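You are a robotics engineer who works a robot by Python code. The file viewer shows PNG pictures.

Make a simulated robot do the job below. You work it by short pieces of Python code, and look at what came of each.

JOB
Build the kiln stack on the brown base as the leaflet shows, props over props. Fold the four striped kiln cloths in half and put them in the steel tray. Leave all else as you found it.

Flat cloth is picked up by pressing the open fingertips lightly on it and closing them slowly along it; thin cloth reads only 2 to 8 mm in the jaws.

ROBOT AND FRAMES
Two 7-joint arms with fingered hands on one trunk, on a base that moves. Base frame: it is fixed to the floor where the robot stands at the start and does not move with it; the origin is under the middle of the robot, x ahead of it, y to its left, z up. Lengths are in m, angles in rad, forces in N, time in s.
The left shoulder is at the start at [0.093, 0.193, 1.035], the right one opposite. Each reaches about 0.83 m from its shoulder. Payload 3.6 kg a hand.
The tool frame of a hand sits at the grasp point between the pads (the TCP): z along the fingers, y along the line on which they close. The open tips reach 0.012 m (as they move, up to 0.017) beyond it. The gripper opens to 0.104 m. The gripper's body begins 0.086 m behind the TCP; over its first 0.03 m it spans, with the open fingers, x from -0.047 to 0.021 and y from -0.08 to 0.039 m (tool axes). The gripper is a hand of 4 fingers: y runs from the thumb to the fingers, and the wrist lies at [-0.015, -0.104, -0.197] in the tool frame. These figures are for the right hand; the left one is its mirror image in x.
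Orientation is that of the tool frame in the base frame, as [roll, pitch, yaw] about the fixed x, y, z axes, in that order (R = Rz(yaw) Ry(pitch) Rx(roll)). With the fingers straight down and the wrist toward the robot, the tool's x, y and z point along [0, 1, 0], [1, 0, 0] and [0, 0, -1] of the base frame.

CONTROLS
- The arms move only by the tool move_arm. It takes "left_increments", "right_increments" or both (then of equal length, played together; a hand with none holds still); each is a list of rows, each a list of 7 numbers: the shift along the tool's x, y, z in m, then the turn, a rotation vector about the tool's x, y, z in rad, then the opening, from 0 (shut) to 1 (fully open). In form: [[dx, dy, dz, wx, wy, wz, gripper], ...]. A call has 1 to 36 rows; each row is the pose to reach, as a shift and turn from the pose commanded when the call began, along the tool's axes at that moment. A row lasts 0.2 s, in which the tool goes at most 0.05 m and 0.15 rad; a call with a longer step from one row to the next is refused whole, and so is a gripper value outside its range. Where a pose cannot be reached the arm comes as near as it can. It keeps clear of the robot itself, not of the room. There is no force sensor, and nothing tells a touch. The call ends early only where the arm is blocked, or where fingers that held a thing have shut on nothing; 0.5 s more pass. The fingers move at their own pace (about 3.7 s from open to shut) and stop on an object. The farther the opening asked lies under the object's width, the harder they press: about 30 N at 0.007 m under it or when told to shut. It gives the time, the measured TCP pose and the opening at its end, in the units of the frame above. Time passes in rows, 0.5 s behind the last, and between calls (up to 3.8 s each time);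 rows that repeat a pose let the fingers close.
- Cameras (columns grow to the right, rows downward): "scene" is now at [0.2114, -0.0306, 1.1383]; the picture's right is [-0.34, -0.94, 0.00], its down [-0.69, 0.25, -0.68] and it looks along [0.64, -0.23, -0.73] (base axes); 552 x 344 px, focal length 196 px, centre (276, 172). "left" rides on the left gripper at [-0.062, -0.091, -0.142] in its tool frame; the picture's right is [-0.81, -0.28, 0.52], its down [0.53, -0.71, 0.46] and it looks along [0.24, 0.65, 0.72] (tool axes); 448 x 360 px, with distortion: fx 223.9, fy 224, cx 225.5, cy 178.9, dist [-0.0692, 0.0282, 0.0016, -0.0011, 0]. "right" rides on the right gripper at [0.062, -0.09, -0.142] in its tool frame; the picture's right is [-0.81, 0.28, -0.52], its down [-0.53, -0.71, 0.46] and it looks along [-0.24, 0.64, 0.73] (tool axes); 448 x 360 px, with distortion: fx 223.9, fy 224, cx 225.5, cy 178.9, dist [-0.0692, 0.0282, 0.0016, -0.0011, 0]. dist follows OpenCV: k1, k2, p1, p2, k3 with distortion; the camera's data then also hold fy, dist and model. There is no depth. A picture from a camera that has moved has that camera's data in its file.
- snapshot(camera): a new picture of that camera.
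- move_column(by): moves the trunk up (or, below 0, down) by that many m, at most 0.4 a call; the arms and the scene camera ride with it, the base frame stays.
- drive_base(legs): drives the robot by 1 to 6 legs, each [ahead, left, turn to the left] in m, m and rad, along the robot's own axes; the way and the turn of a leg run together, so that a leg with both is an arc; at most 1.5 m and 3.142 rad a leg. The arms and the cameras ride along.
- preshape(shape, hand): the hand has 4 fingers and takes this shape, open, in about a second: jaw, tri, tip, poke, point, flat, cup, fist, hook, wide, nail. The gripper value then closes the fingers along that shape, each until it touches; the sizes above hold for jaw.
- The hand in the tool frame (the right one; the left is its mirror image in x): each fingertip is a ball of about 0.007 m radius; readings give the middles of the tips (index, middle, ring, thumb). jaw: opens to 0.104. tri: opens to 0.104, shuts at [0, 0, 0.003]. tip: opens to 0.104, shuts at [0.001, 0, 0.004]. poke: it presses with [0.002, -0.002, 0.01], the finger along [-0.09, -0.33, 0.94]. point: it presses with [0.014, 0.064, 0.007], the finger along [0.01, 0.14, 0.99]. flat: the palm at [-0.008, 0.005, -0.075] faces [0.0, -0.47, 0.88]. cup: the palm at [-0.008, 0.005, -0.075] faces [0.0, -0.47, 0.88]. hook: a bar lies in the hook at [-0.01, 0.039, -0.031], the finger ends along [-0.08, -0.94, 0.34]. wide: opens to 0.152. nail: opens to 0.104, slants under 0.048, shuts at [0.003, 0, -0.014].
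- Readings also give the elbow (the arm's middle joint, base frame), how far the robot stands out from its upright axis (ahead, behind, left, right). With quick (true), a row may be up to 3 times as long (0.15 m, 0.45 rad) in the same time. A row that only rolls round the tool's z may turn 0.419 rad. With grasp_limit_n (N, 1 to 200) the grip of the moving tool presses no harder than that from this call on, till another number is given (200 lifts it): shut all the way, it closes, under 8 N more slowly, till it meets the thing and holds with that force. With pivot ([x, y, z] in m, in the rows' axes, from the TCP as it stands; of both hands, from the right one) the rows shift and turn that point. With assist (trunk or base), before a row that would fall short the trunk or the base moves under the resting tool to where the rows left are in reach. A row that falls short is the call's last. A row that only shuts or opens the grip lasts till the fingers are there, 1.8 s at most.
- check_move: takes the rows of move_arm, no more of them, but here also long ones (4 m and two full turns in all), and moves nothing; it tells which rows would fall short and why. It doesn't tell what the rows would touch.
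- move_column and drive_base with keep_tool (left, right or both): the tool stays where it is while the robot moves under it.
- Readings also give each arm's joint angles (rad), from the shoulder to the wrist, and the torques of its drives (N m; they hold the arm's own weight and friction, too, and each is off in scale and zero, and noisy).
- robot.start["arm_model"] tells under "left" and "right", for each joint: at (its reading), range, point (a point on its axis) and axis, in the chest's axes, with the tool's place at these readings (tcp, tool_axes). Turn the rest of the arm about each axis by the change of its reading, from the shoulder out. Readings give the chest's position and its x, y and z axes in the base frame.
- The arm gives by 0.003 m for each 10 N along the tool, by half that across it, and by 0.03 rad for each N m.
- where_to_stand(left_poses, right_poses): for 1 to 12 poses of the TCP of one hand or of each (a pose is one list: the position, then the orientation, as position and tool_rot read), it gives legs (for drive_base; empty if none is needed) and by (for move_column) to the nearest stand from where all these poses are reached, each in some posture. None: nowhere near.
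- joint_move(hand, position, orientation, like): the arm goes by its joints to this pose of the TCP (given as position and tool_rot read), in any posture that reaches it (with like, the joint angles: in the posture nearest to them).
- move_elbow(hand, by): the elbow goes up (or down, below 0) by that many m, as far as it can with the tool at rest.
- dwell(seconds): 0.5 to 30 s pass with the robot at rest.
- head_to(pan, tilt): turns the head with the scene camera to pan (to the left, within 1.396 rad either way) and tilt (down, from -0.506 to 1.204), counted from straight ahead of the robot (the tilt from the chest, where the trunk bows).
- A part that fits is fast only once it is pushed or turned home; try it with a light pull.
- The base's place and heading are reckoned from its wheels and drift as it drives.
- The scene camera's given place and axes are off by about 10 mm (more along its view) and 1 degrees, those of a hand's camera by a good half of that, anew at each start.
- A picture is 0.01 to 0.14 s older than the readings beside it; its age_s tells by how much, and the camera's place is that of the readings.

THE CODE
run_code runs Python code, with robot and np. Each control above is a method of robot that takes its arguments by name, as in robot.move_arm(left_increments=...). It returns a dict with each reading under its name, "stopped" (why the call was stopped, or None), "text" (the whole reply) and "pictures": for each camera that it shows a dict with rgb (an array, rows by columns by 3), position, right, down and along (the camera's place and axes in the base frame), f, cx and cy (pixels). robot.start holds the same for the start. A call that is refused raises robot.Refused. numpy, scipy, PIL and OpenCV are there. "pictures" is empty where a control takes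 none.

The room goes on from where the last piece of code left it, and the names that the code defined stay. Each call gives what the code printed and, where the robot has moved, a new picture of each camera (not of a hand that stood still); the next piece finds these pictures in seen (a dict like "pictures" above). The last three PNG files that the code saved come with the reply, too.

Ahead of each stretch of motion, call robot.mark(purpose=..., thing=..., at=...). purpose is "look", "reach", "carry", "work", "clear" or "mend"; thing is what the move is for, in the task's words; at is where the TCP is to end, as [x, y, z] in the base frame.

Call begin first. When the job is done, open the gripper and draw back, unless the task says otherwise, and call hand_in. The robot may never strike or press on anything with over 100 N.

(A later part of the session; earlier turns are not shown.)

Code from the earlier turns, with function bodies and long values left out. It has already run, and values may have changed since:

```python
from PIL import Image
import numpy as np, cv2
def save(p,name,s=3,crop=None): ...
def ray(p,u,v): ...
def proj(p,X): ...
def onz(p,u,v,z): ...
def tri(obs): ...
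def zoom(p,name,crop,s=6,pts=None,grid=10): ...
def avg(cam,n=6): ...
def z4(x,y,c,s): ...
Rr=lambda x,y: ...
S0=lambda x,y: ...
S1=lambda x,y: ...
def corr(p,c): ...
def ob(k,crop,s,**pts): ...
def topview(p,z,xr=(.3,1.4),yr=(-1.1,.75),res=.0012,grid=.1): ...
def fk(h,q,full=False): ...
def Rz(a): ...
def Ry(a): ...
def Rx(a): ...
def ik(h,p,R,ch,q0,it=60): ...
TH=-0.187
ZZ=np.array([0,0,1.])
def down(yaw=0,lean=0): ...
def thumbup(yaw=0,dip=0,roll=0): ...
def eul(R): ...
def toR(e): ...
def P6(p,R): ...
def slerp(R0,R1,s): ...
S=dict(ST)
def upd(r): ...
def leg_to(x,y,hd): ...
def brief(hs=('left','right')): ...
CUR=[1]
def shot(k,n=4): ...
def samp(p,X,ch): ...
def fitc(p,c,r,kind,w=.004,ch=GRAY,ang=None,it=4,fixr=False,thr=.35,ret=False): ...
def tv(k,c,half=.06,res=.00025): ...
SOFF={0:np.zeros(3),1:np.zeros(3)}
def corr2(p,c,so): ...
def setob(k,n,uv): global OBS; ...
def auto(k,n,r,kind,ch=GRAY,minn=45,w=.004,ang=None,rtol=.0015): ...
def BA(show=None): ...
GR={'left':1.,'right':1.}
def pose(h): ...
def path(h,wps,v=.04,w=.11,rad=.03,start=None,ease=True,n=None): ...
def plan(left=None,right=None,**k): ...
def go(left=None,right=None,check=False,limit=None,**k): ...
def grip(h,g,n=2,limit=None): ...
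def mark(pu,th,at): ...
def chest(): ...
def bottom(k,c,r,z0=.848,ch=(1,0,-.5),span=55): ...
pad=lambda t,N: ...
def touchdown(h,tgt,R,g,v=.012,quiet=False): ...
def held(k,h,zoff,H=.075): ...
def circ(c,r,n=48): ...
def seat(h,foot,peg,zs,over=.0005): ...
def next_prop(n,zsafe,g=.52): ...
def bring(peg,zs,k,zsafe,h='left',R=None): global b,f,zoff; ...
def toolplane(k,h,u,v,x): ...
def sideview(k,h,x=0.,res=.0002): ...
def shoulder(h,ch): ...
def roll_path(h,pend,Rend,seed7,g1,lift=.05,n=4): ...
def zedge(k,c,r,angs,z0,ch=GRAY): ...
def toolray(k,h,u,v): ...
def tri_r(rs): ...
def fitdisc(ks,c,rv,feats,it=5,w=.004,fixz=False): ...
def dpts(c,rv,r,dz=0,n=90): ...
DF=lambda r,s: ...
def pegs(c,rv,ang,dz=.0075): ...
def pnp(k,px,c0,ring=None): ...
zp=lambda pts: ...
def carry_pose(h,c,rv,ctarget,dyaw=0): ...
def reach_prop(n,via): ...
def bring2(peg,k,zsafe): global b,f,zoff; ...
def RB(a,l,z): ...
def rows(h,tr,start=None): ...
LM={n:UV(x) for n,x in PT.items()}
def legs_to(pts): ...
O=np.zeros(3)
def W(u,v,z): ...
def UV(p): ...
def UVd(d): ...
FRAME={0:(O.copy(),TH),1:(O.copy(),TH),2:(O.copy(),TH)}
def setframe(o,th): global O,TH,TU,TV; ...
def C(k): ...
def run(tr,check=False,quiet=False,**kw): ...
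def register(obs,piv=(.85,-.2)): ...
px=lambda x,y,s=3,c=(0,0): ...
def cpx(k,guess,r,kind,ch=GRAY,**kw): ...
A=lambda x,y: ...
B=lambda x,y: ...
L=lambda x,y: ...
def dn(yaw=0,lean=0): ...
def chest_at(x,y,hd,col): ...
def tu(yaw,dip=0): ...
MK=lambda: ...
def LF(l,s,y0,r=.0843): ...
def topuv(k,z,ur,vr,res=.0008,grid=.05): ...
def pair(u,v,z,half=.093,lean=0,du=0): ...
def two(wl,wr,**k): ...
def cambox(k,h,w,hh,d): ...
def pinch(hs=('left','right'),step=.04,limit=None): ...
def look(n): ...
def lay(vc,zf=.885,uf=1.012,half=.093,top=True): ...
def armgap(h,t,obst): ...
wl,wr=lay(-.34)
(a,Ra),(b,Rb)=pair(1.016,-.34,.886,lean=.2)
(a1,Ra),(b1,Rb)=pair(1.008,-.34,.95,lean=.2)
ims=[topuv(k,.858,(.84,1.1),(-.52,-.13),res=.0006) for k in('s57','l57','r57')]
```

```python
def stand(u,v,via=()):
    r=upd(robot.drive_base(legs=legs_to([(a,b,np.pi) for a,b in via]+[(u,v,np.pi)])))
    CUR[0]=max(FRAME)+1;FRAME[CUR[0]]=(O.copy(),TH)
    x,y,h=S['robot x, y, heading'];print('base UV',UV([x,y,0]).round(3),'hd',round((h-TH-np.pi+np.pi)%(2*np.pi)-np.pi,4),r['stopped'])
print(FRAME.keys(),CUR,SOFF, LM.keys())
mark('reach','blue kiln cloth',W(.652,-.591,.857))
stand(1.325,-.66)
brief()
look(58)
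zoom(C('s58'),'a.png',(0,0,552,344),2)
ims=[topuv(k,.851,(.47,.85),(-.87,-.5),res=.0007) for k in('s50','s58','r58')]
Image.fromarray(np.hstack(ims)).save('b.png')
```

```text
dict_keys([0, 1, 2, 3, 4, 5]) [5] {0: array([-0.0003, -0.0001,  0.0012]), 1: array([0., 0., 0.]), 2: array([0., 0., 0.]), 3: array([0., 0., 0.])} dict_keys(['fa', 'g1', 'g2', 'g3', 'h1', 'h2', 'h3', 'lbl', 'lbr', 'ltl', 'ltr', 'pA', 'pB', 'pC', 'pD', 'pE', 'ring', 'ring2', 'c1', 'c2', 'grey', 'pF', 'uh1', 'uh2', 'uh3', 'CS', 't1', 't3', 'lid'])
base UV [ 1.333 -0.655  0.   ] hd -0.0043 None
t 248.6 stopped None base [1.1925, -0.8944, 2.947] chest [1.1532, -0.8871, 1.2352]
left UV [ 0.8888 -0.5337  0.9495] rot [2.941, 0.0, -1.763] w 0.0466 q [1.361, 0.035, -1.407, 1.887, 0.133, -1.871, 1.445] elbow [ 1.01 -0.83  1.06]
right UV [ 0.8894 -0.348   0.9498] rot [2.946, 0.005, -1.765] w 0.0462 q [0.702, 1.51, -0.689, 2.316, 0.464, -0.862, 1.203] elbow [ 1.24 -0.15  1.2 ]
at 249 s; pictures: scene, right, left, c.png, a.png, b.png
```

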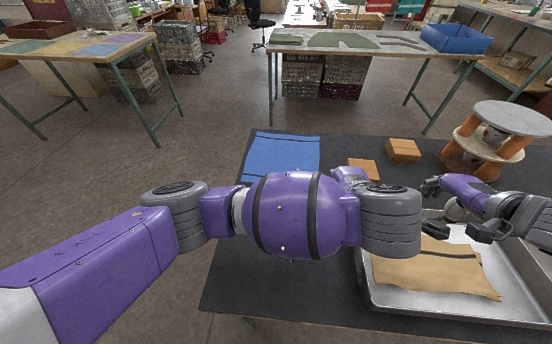

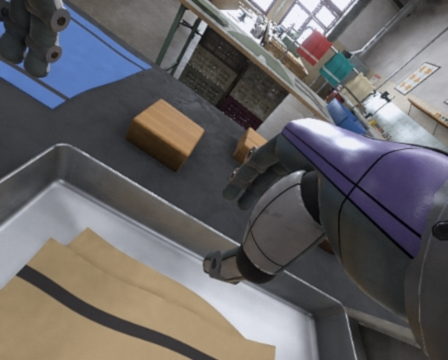

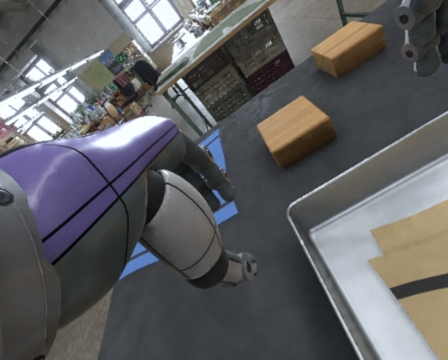

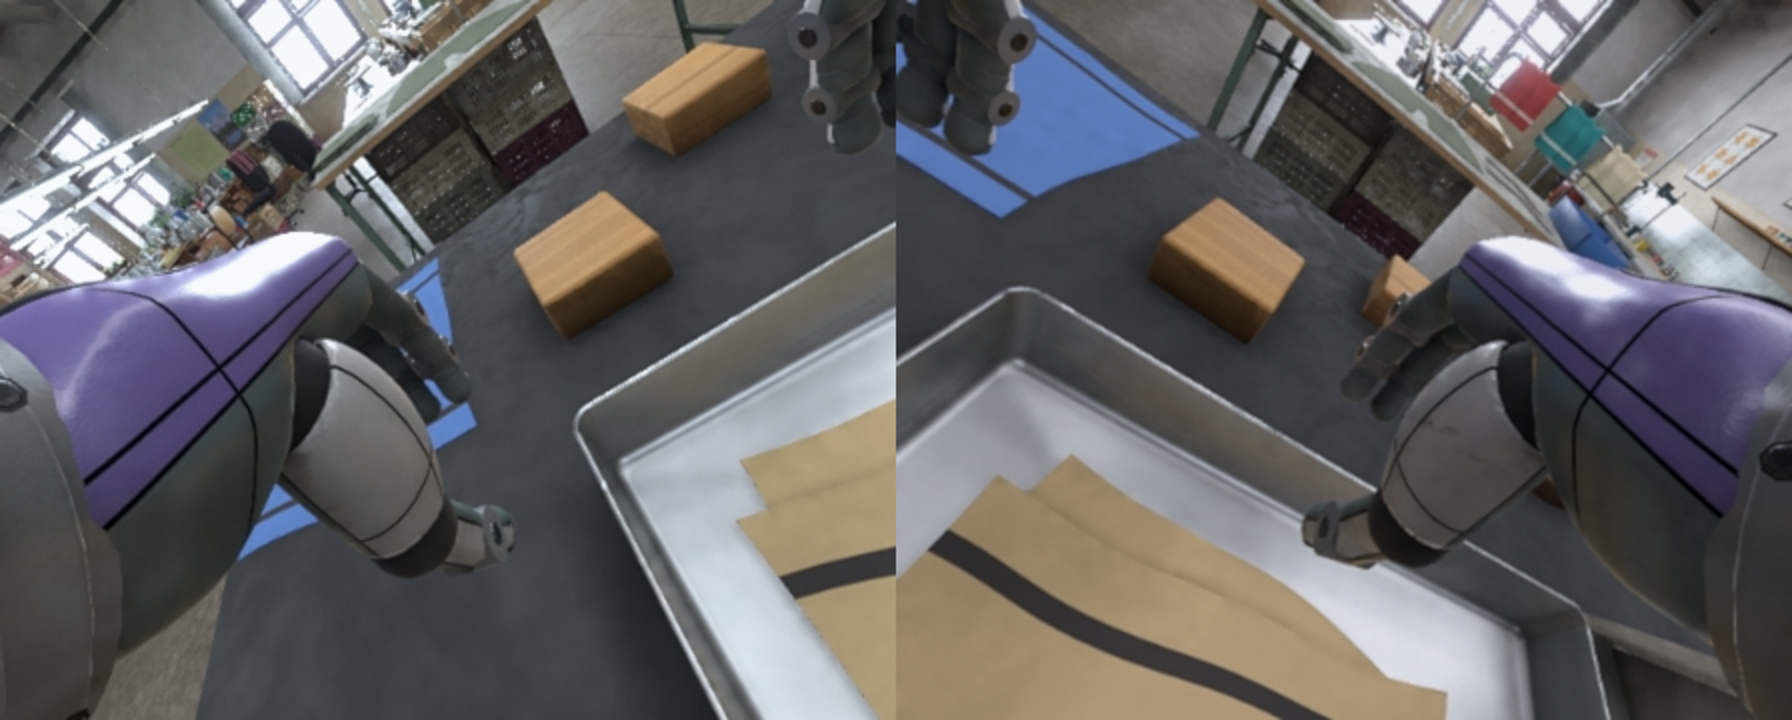

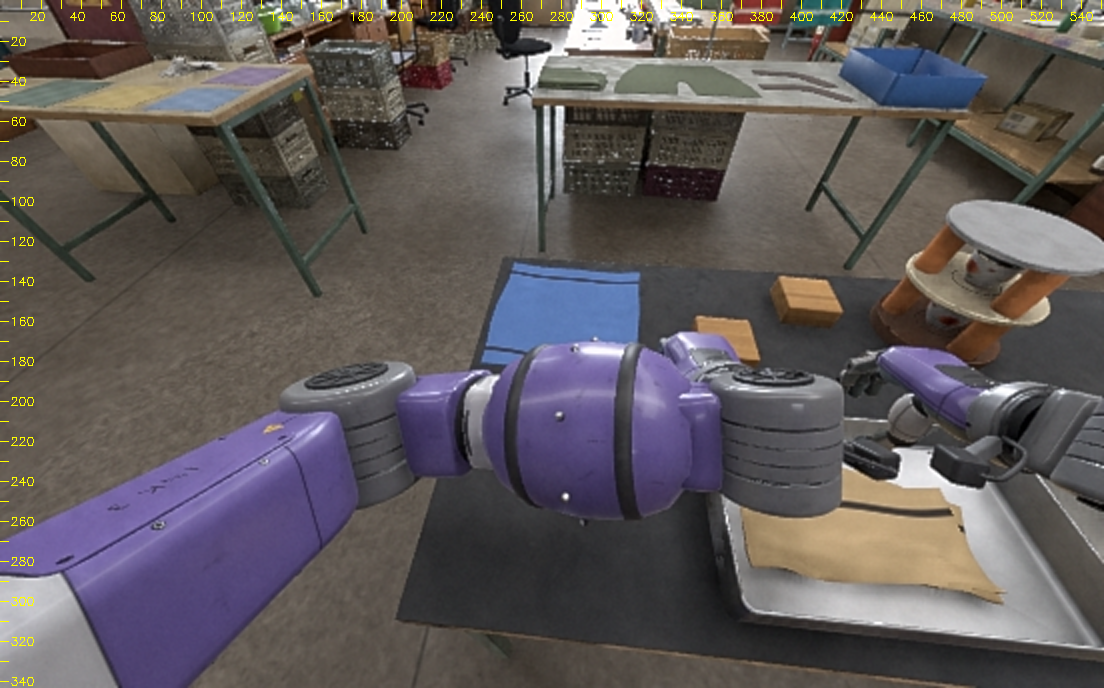

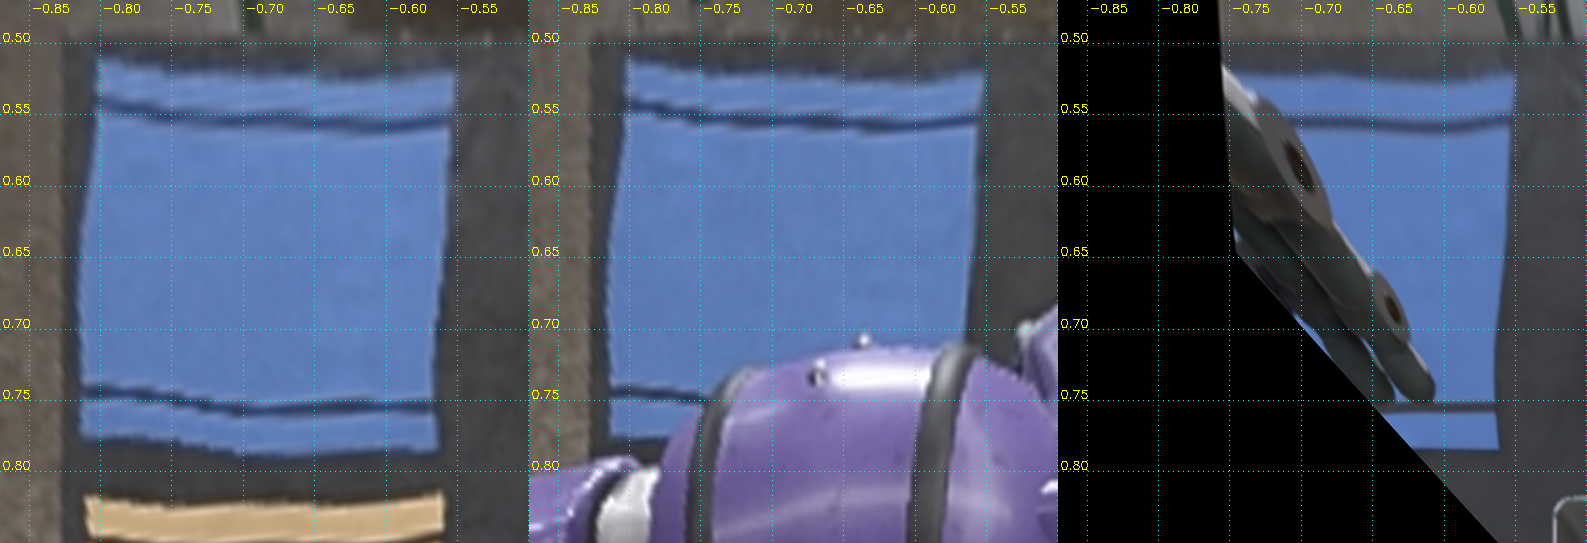

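```python
def pr(u,v,z,yaw=0,lean=0,half=.093):
    d=np.array([np.sin(yaw),-np.cos(yaw)])*half   # towards the left hand in (u,v)
    R=dn(yaw,lean);return (W(u+d[0],v+d[1],z),R),(W(u-d[0],v-d[1],z),R)
def both(pts,half=.093,**k):
    wl=[];wr=[]
    for u,v,z,yaw,le,g,sp in pts:
        (a,R),(b,_)=pr(u,v,z,yaw,le,half);wl.append((a,R,g,sp));wr.append((b,R,g,sp))
    return two(wl,wr,**k)
(a,R),(b,_)=pr(.65,-.687,.857,-.043,.02);print(UV(a),UV(b),UVd(R[:,1]),UVd(R[:,0]))
tr=both([(.68,-.665,.93,-.04,.05,.52,.04),(.65,-.687,.882,-.043,.02,.52,.03),(.65,-.687,.8575,-.043,.02,.52,.01)])
if run(tr,check=True):
    mark('reach','blue kiln cloth',b)
    run(tr)
    print(S['left_fingertips'],S['right_fingertips'])
    look(59)
    ims=[topuv(k,.851,(.47,.85),(-.87,-.5),res=.0007) for k in('s59','l59','r59')]
    Image.fromarray(np.hstack(ims)).save('b.png')
```

```text
[ 0.646  -0.7799  0.857 ] [ 0.654  -0.5941  0.857 ] [-0.9989  0.043   0.02  ] [-0.043  -0.9991  0.    ]
every row is in reach
t 252.0 stopped None base [1.1922, -0.8946, 2.947] chest [1.1546, -0.8873, 1.2356]
left UV [ 0.6462 -0.7797  0.8619] rot [3.121, 0.0, -1.803] w 0.0525 q [1.447, 0.37, -1.147, 1.033, 0.653, -0.949, 0.679] elbow [ 1.01 -0.94  1.09]
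right UV [ 0.6533 -0.5949  0.8628] rot [3.119, -0.005, -1.799] w 0.0536 q [1.356, 0.169, -0.941, 1.004, 0.372, -1.094, 0.757] elbow [ 1.01 -0.43  1.06]
  err mm [0.2 0.2 4.4] rot [0.    0.001 0.001]
  err mm [-0.7 -0.8  5.3] rot [-0.004  0.004  0.005]
[[-0.006, 0.0343, 0.0039], [0.0108, 0.0336, 0.0043], [0.0272, 0.0336, 0.0], [0.0009, -0.0341, 0.003]] [[0.0054, 0.0337, 0.004], [-0.011, 0.0335, 0.0035], [-0.028, 0.0345, 0.0004], [-0.0016, -0.0348, 0.0028]]
at 252 s; pictures: scene, right, left, c.png, b.png
```

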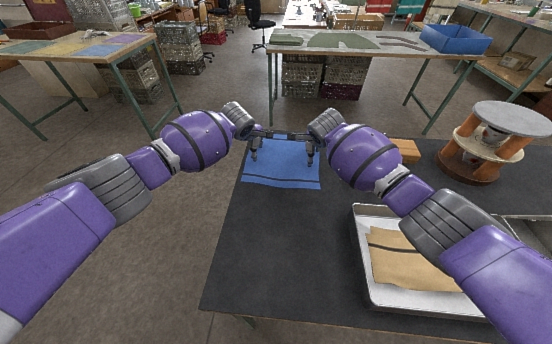

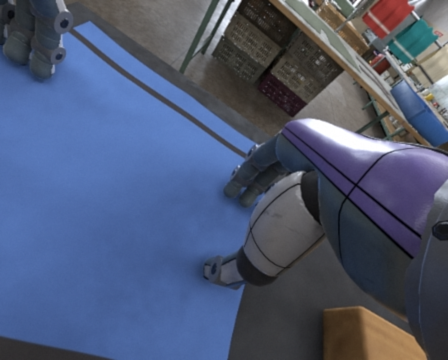

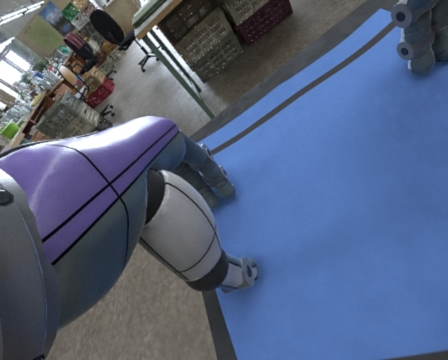

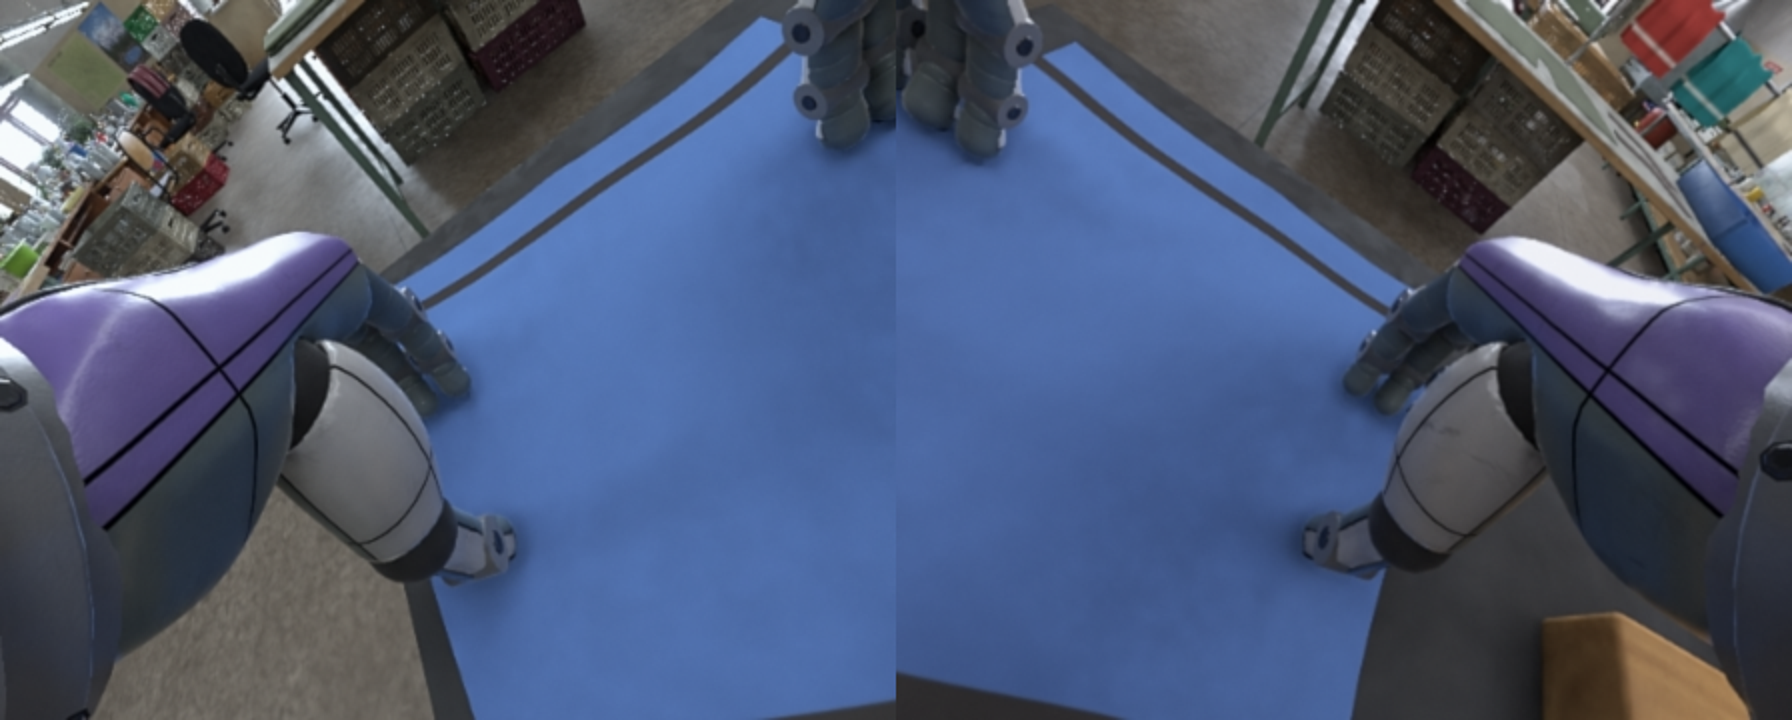

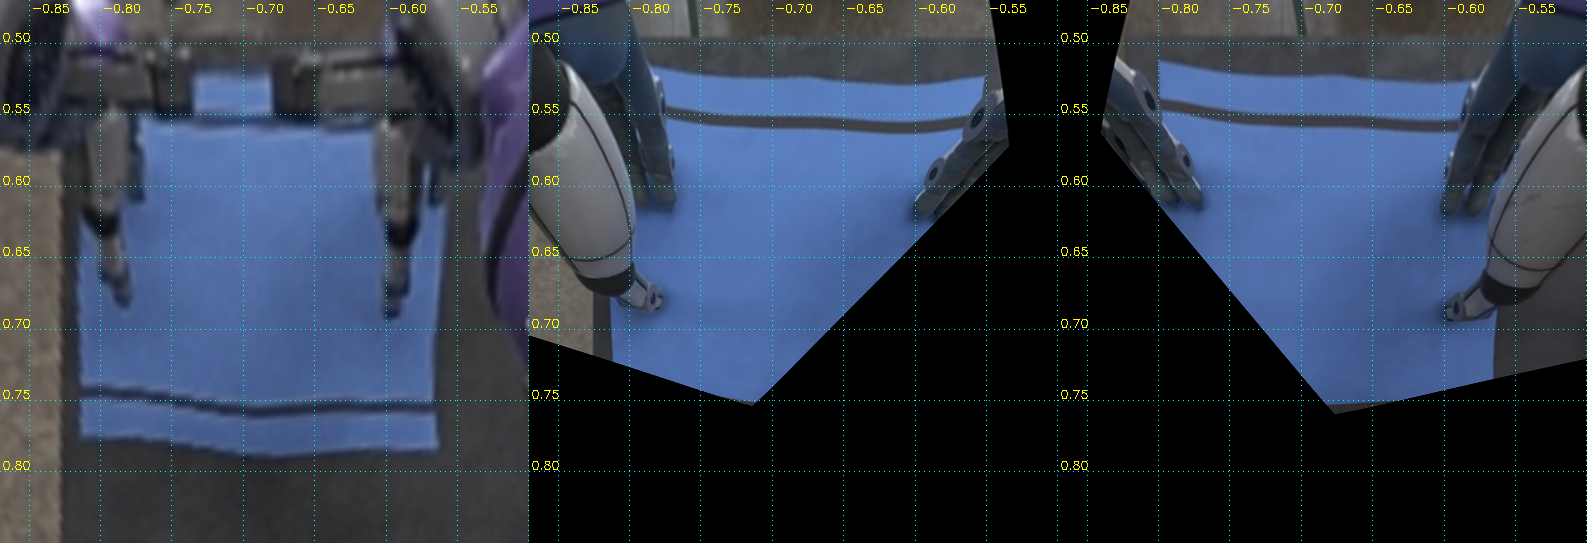

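```python
mark('work','blue kiln cloth',b)
grip(['left','right'],0,n=2)
brief()
look(60)
ims=[topuv(k,.851,(.47,.85),(-.87,-.5),res=.0007) for k in('s60','l60','r60')]
Image.fromarray(np.hstack(ims)).save('b.png')
```

```text
left w 0.0 tips [[-0.0053, -0.0028, 0.0023], [0.0108, -0.0079, 0.001], [0.028, -0.0003, -0.0004], [-0.0007, -0.0153, 0.0019]] None
right w 0.0 tips [[0.0064, -0.0054, 0.0012], [-0.0105, -0.0028, 0.0004], [-0.0279, -0.0001, -0.0004], [-0.0015, -0.009, 0.0002]] None
t 255.3 stopped None base [1.1922, -0.8946, 2.947] chest [1.1544, -0.8871, 1.2354]
left UV [ 0.6455 -0.7792  0.8627] rot [3.115, 0.002, -1.803] w 0.0 q [1.445, 0.372, -1.147, 1.04, 0.648, -0.948, 0.686] elbow [ 1.01 -0.94  1.09]
right UV [ 0.654  -0.5942  0.8598] rot [3.119, -0.005, -1.806] w 0.0 q [1.351, 0.169, -0.942, 1.005, 0.363, -1.094, 0.768] elbow [ 1.01 -0.43  1.06]
at 255 s; pictures: scene, right, left, c.png, b.png
```

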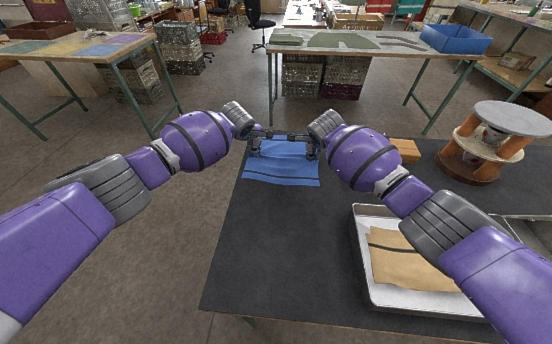

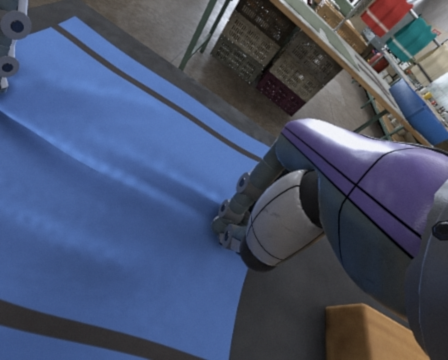

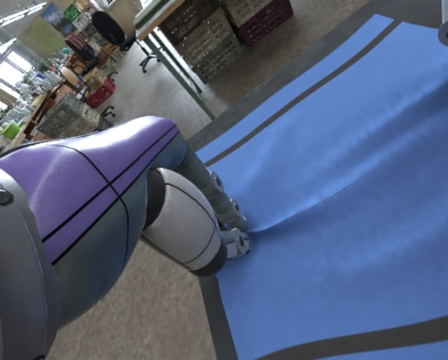

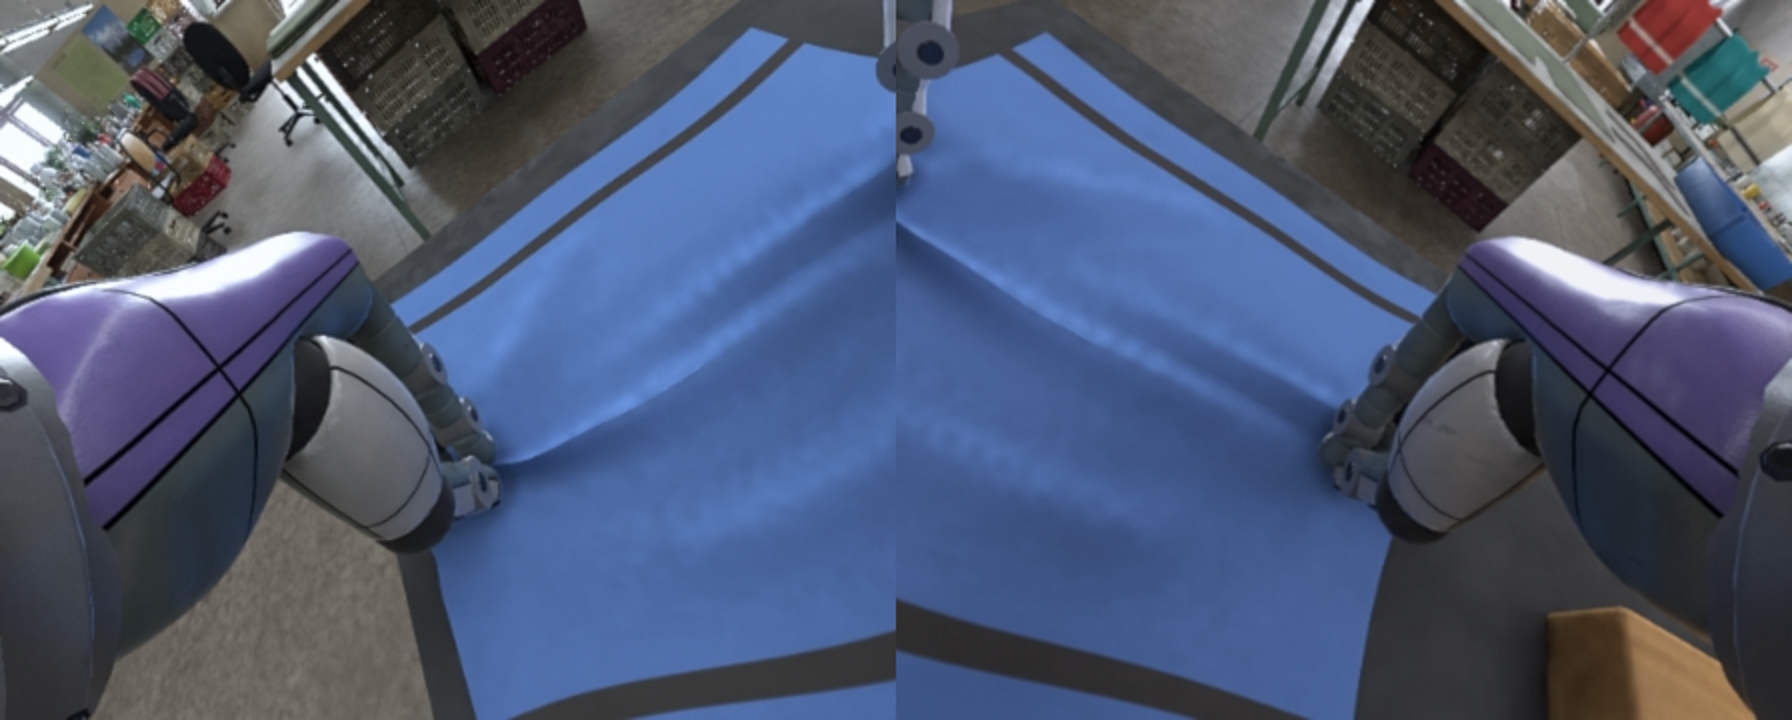

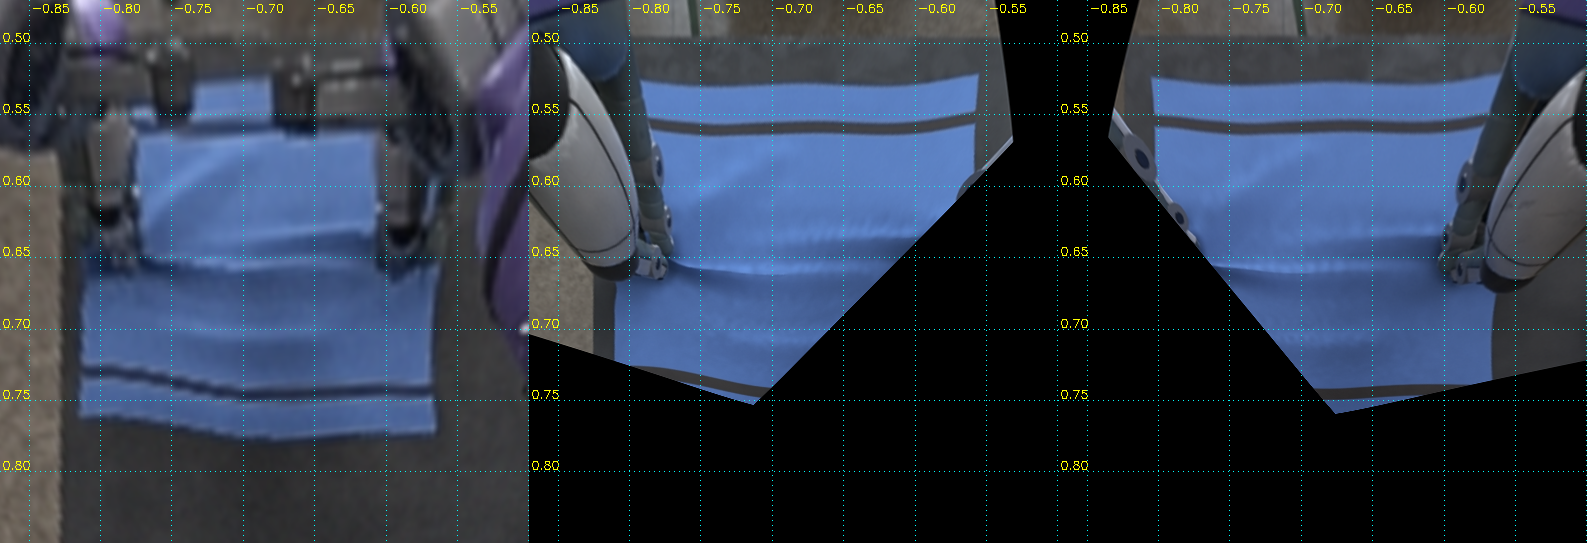

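```python
CMD=dict(zip(('left','right'),pr(.65,-.687,.8575,-.043,.02)))
def runc(tr,**kw):
    r=upd(robot.move_arm(**{h+'_increments':rows(h,t,CMD[h]) for h,t in tr.items()},**kw))
    for h,t in tr.items(): GR[h]=t[-1][2];CMD[h]=t[-1][:2] if not r['stopped'] else pose(h)
    print('t',S['time_s'],r['stopped'])
    for h,t in tr.items(): print(h,UV(pose(h)[0]).round(4),'err mm',(UVd(pose(h)[0]-t[-1][0])*1000).round(1),'w',S[h+'_width'],S[h+'_fingertips'])
R=dn(-.043,.008);p0=CMD['right'][0]
pt=W(.661,-.596,.860)
t=[(W(.654,-.594,.868),R,0),(W(.657,-.595,.878),R,.1),(W(.659,-.595,.882),R,.22),(W(.661,-.596,.882),R,.34),(W(.661,-.596,.882),R,.44),(W(.661,-.596,.882),R,.44),(W(.661,-.596,.880),R,.44),(W(.661,-.596,.876),R,.44),(W(.661,-.596,.872),R,.44),(W(.661,-.596,.865),R,.44),(pt,R,.44)]
mark('mend','blue kiln cloth',pt)
runc({'right':t})
look(61)
ims=[topuv(k,.851,(.47,.85),(-.87,-.5),res=.0007) for k in('s61','l61','r61')]
Image.fromarray(np.hstack(ims)).save('b.png')
```

```text
t 258.6 None
right [ 0.6613 -0.5953  0.8625] err mm [0.3 0.7 2.5] w 0.0448 [[0.0057, 0.0307, 0.0045], [-0.0113, 0.0296, 0.0035], [-0.028, 0.03, -0.0006], [-0.0005, -0.0314, 0.0034]]
at 259 s; pictures: scene, right, c.png, b.png
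```

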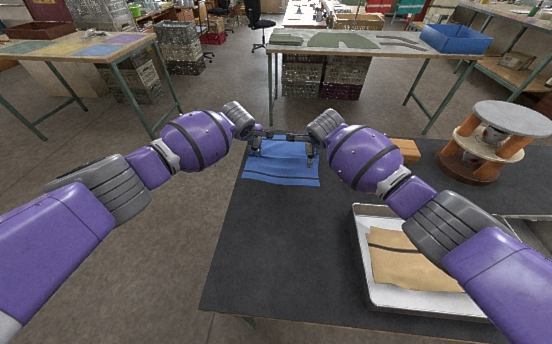

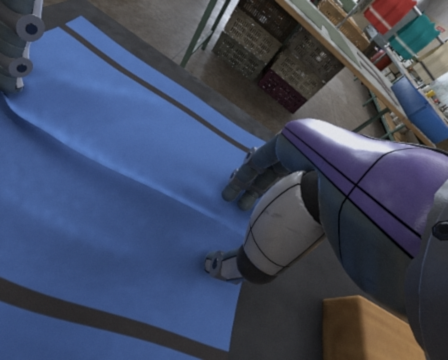

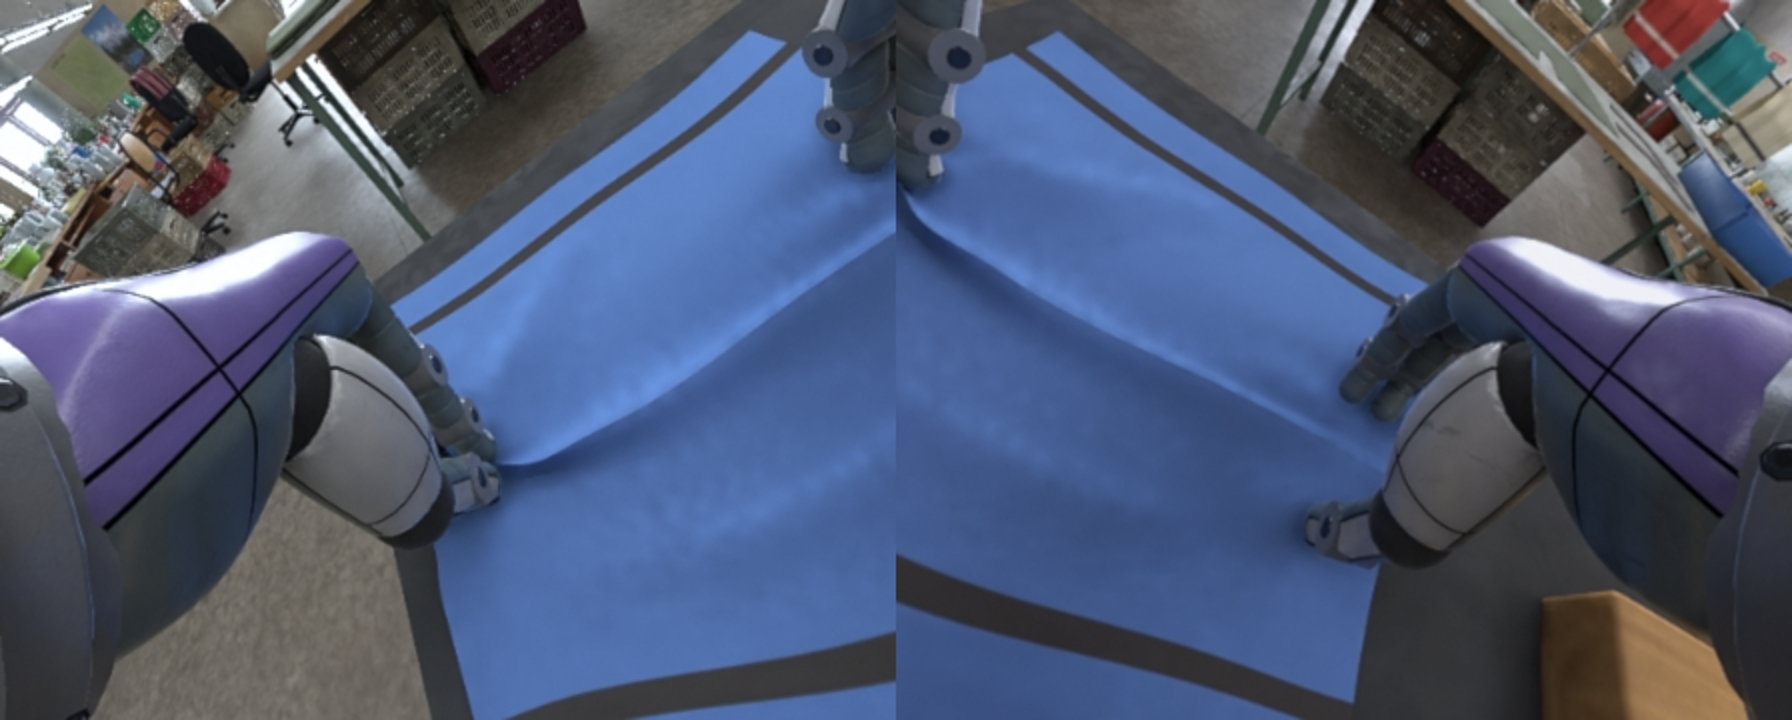

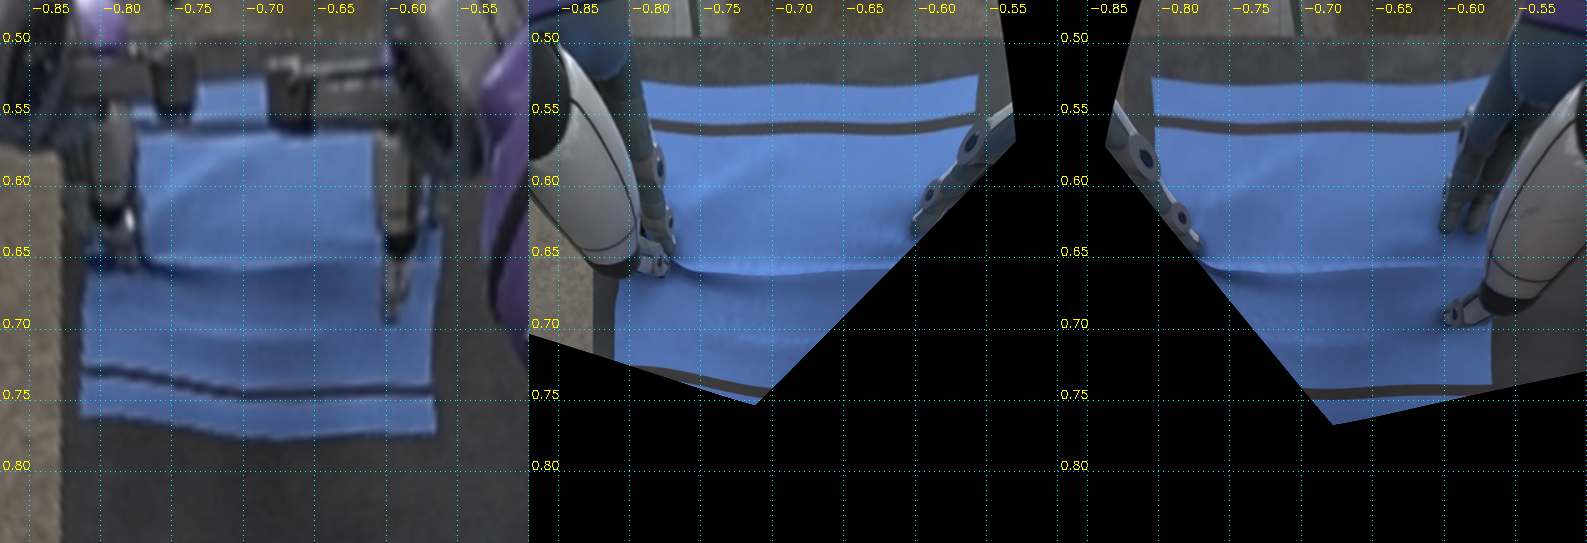

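```python
mark('work','blue kiln cloth',pt)
def ramp(hs,step=.036):
    g0=GR[hs[0]];gs=list(np.arange(g0-step,.12,-step))+[0,0]
    runc({h:[(CMD[h][0],CMD[h][1],g) for g in gs] for h in hs})
ramp(['right'])
look(62)
ims=[topuv(k,.851,(.47,.85),(-.87,-.5),res=.0007) for k in('s62','l62','r62')]
Image.fromarray(np.hstack(ims)).save('b.png')
```

```text
t 263.4 None
right [ 0.6613 -0.5963  0.8613] err mm [ 0.3 -0.3  1.3] w 0.0067 [[0.0084, 0.0086, 0.0032], [-0.0114, 0.0075, 0.0027], [-0.0271, 0.0076, 0.0004], [-0.0002, 0.0033, -0.0026]]
at 264 s; pictures: scene, right, c.png, b.png
```

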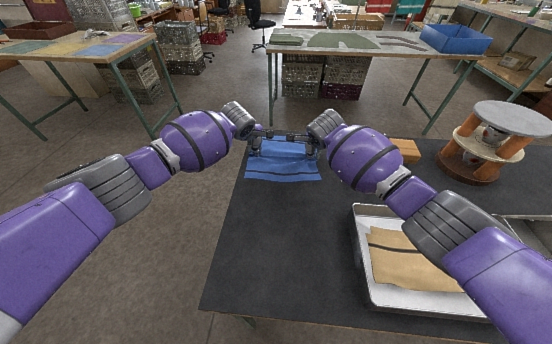

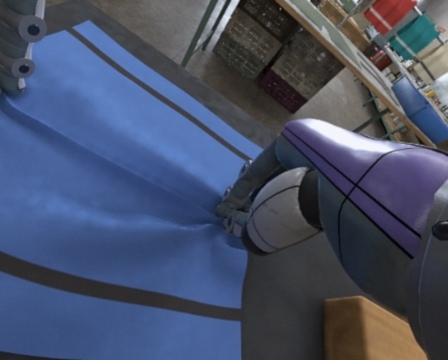

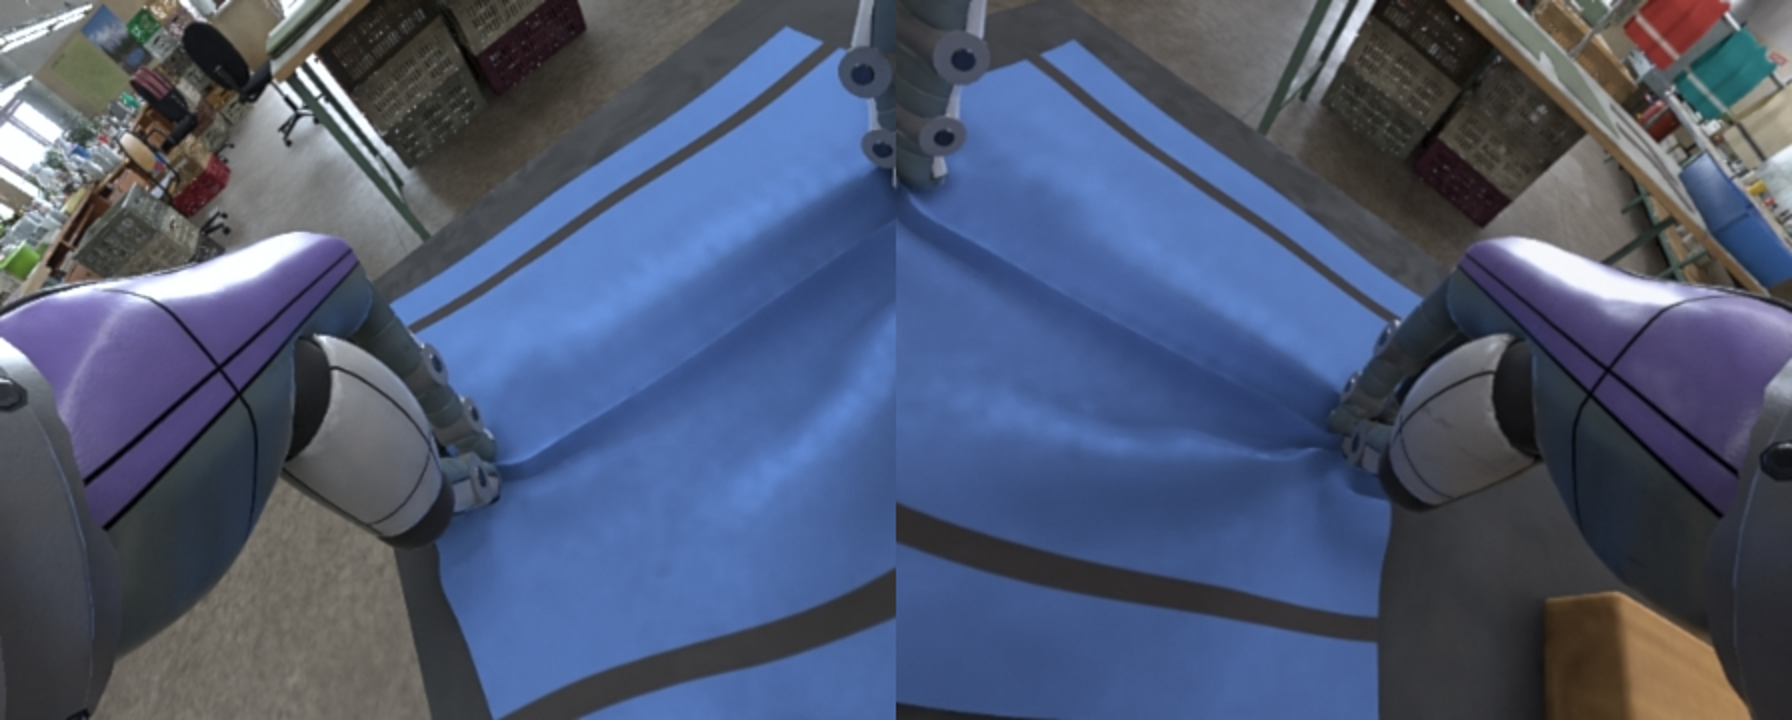

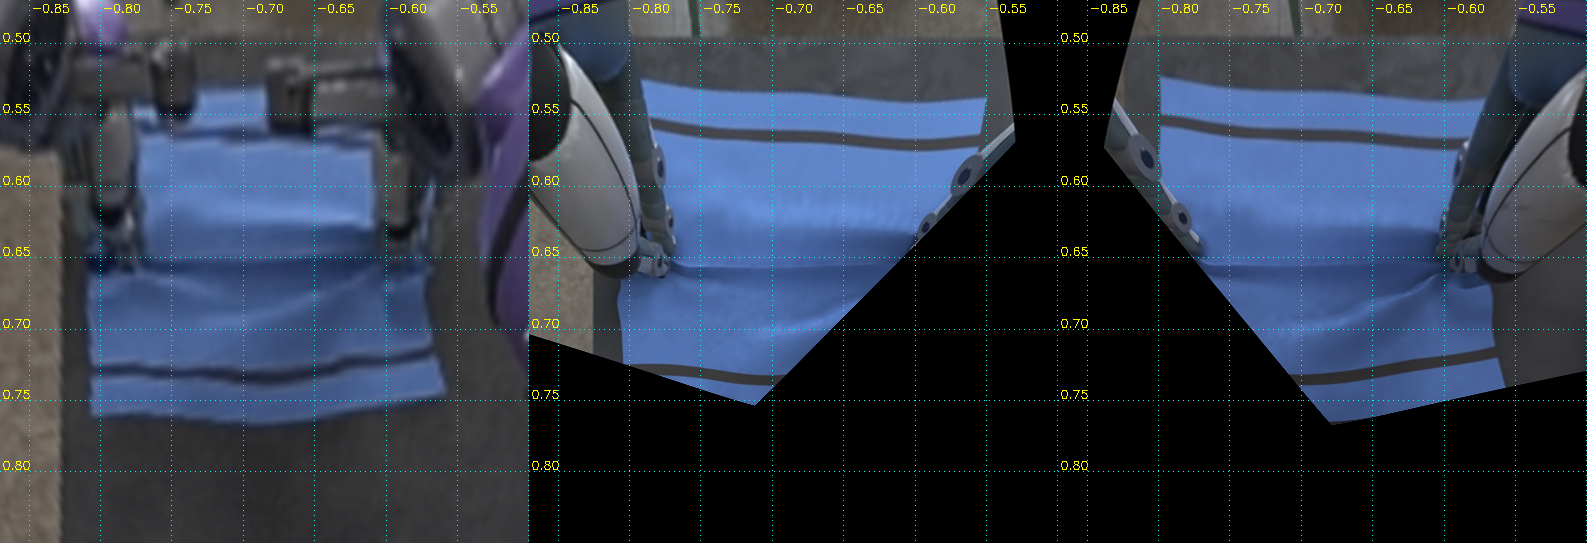

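```python
def pathc(pts,half=.093):
    wl=[];wr=[]
    for u,v,z,yaw,le,g,sp in pts:
        (a,R),(b,_)=pr(u,v,z,yaw,le,half);wl.append((a,R,g,sp));wr.append((b,R,g,sp))
    N=max(len(path('left',wl,start=CMD['left'])),len(path('right',wr,start=CMD['right'])))
    return {'left':path('left',wl,start=CMD['left'],n=N),'right':path('right',wr,start=CMD['right'],n=N)}
tr=pathc([(.654,-.688,.91,-.06,.02,0,.012)],half=.092)
mark('work','blue kiln cloth',tr['right'][-1][0])
runc(tr)
look(63)
zoom(C('s63'),'a.png',(200,90,380,220),6);
```

```text
t 266.2 None
left [ 0.6486 -0.78    0.9108] err mm [ 0.1 -0.1  0.8] w 0.0 [[-0.0061, -0.0011, 0.0029], [0.0101, -0.0064, 0.0005], [0.028, -0.0003, -0.0004], [-0.0007, -0.0126, 0.0023]]
right [ 0.6594 -0.5963  0.9107] err mm [-0.1 -0.1  0.7] w 0.0022 [[0.0052, 0.0088, 0.0038], [-0.0108, 0.0088, 0.0044], [-0.0264, 0.0045, -0.0009], [-0.0006, 0.0046, -0.0019]]
at 266 s; pictures: scene, right, left, c.png, a.png
```

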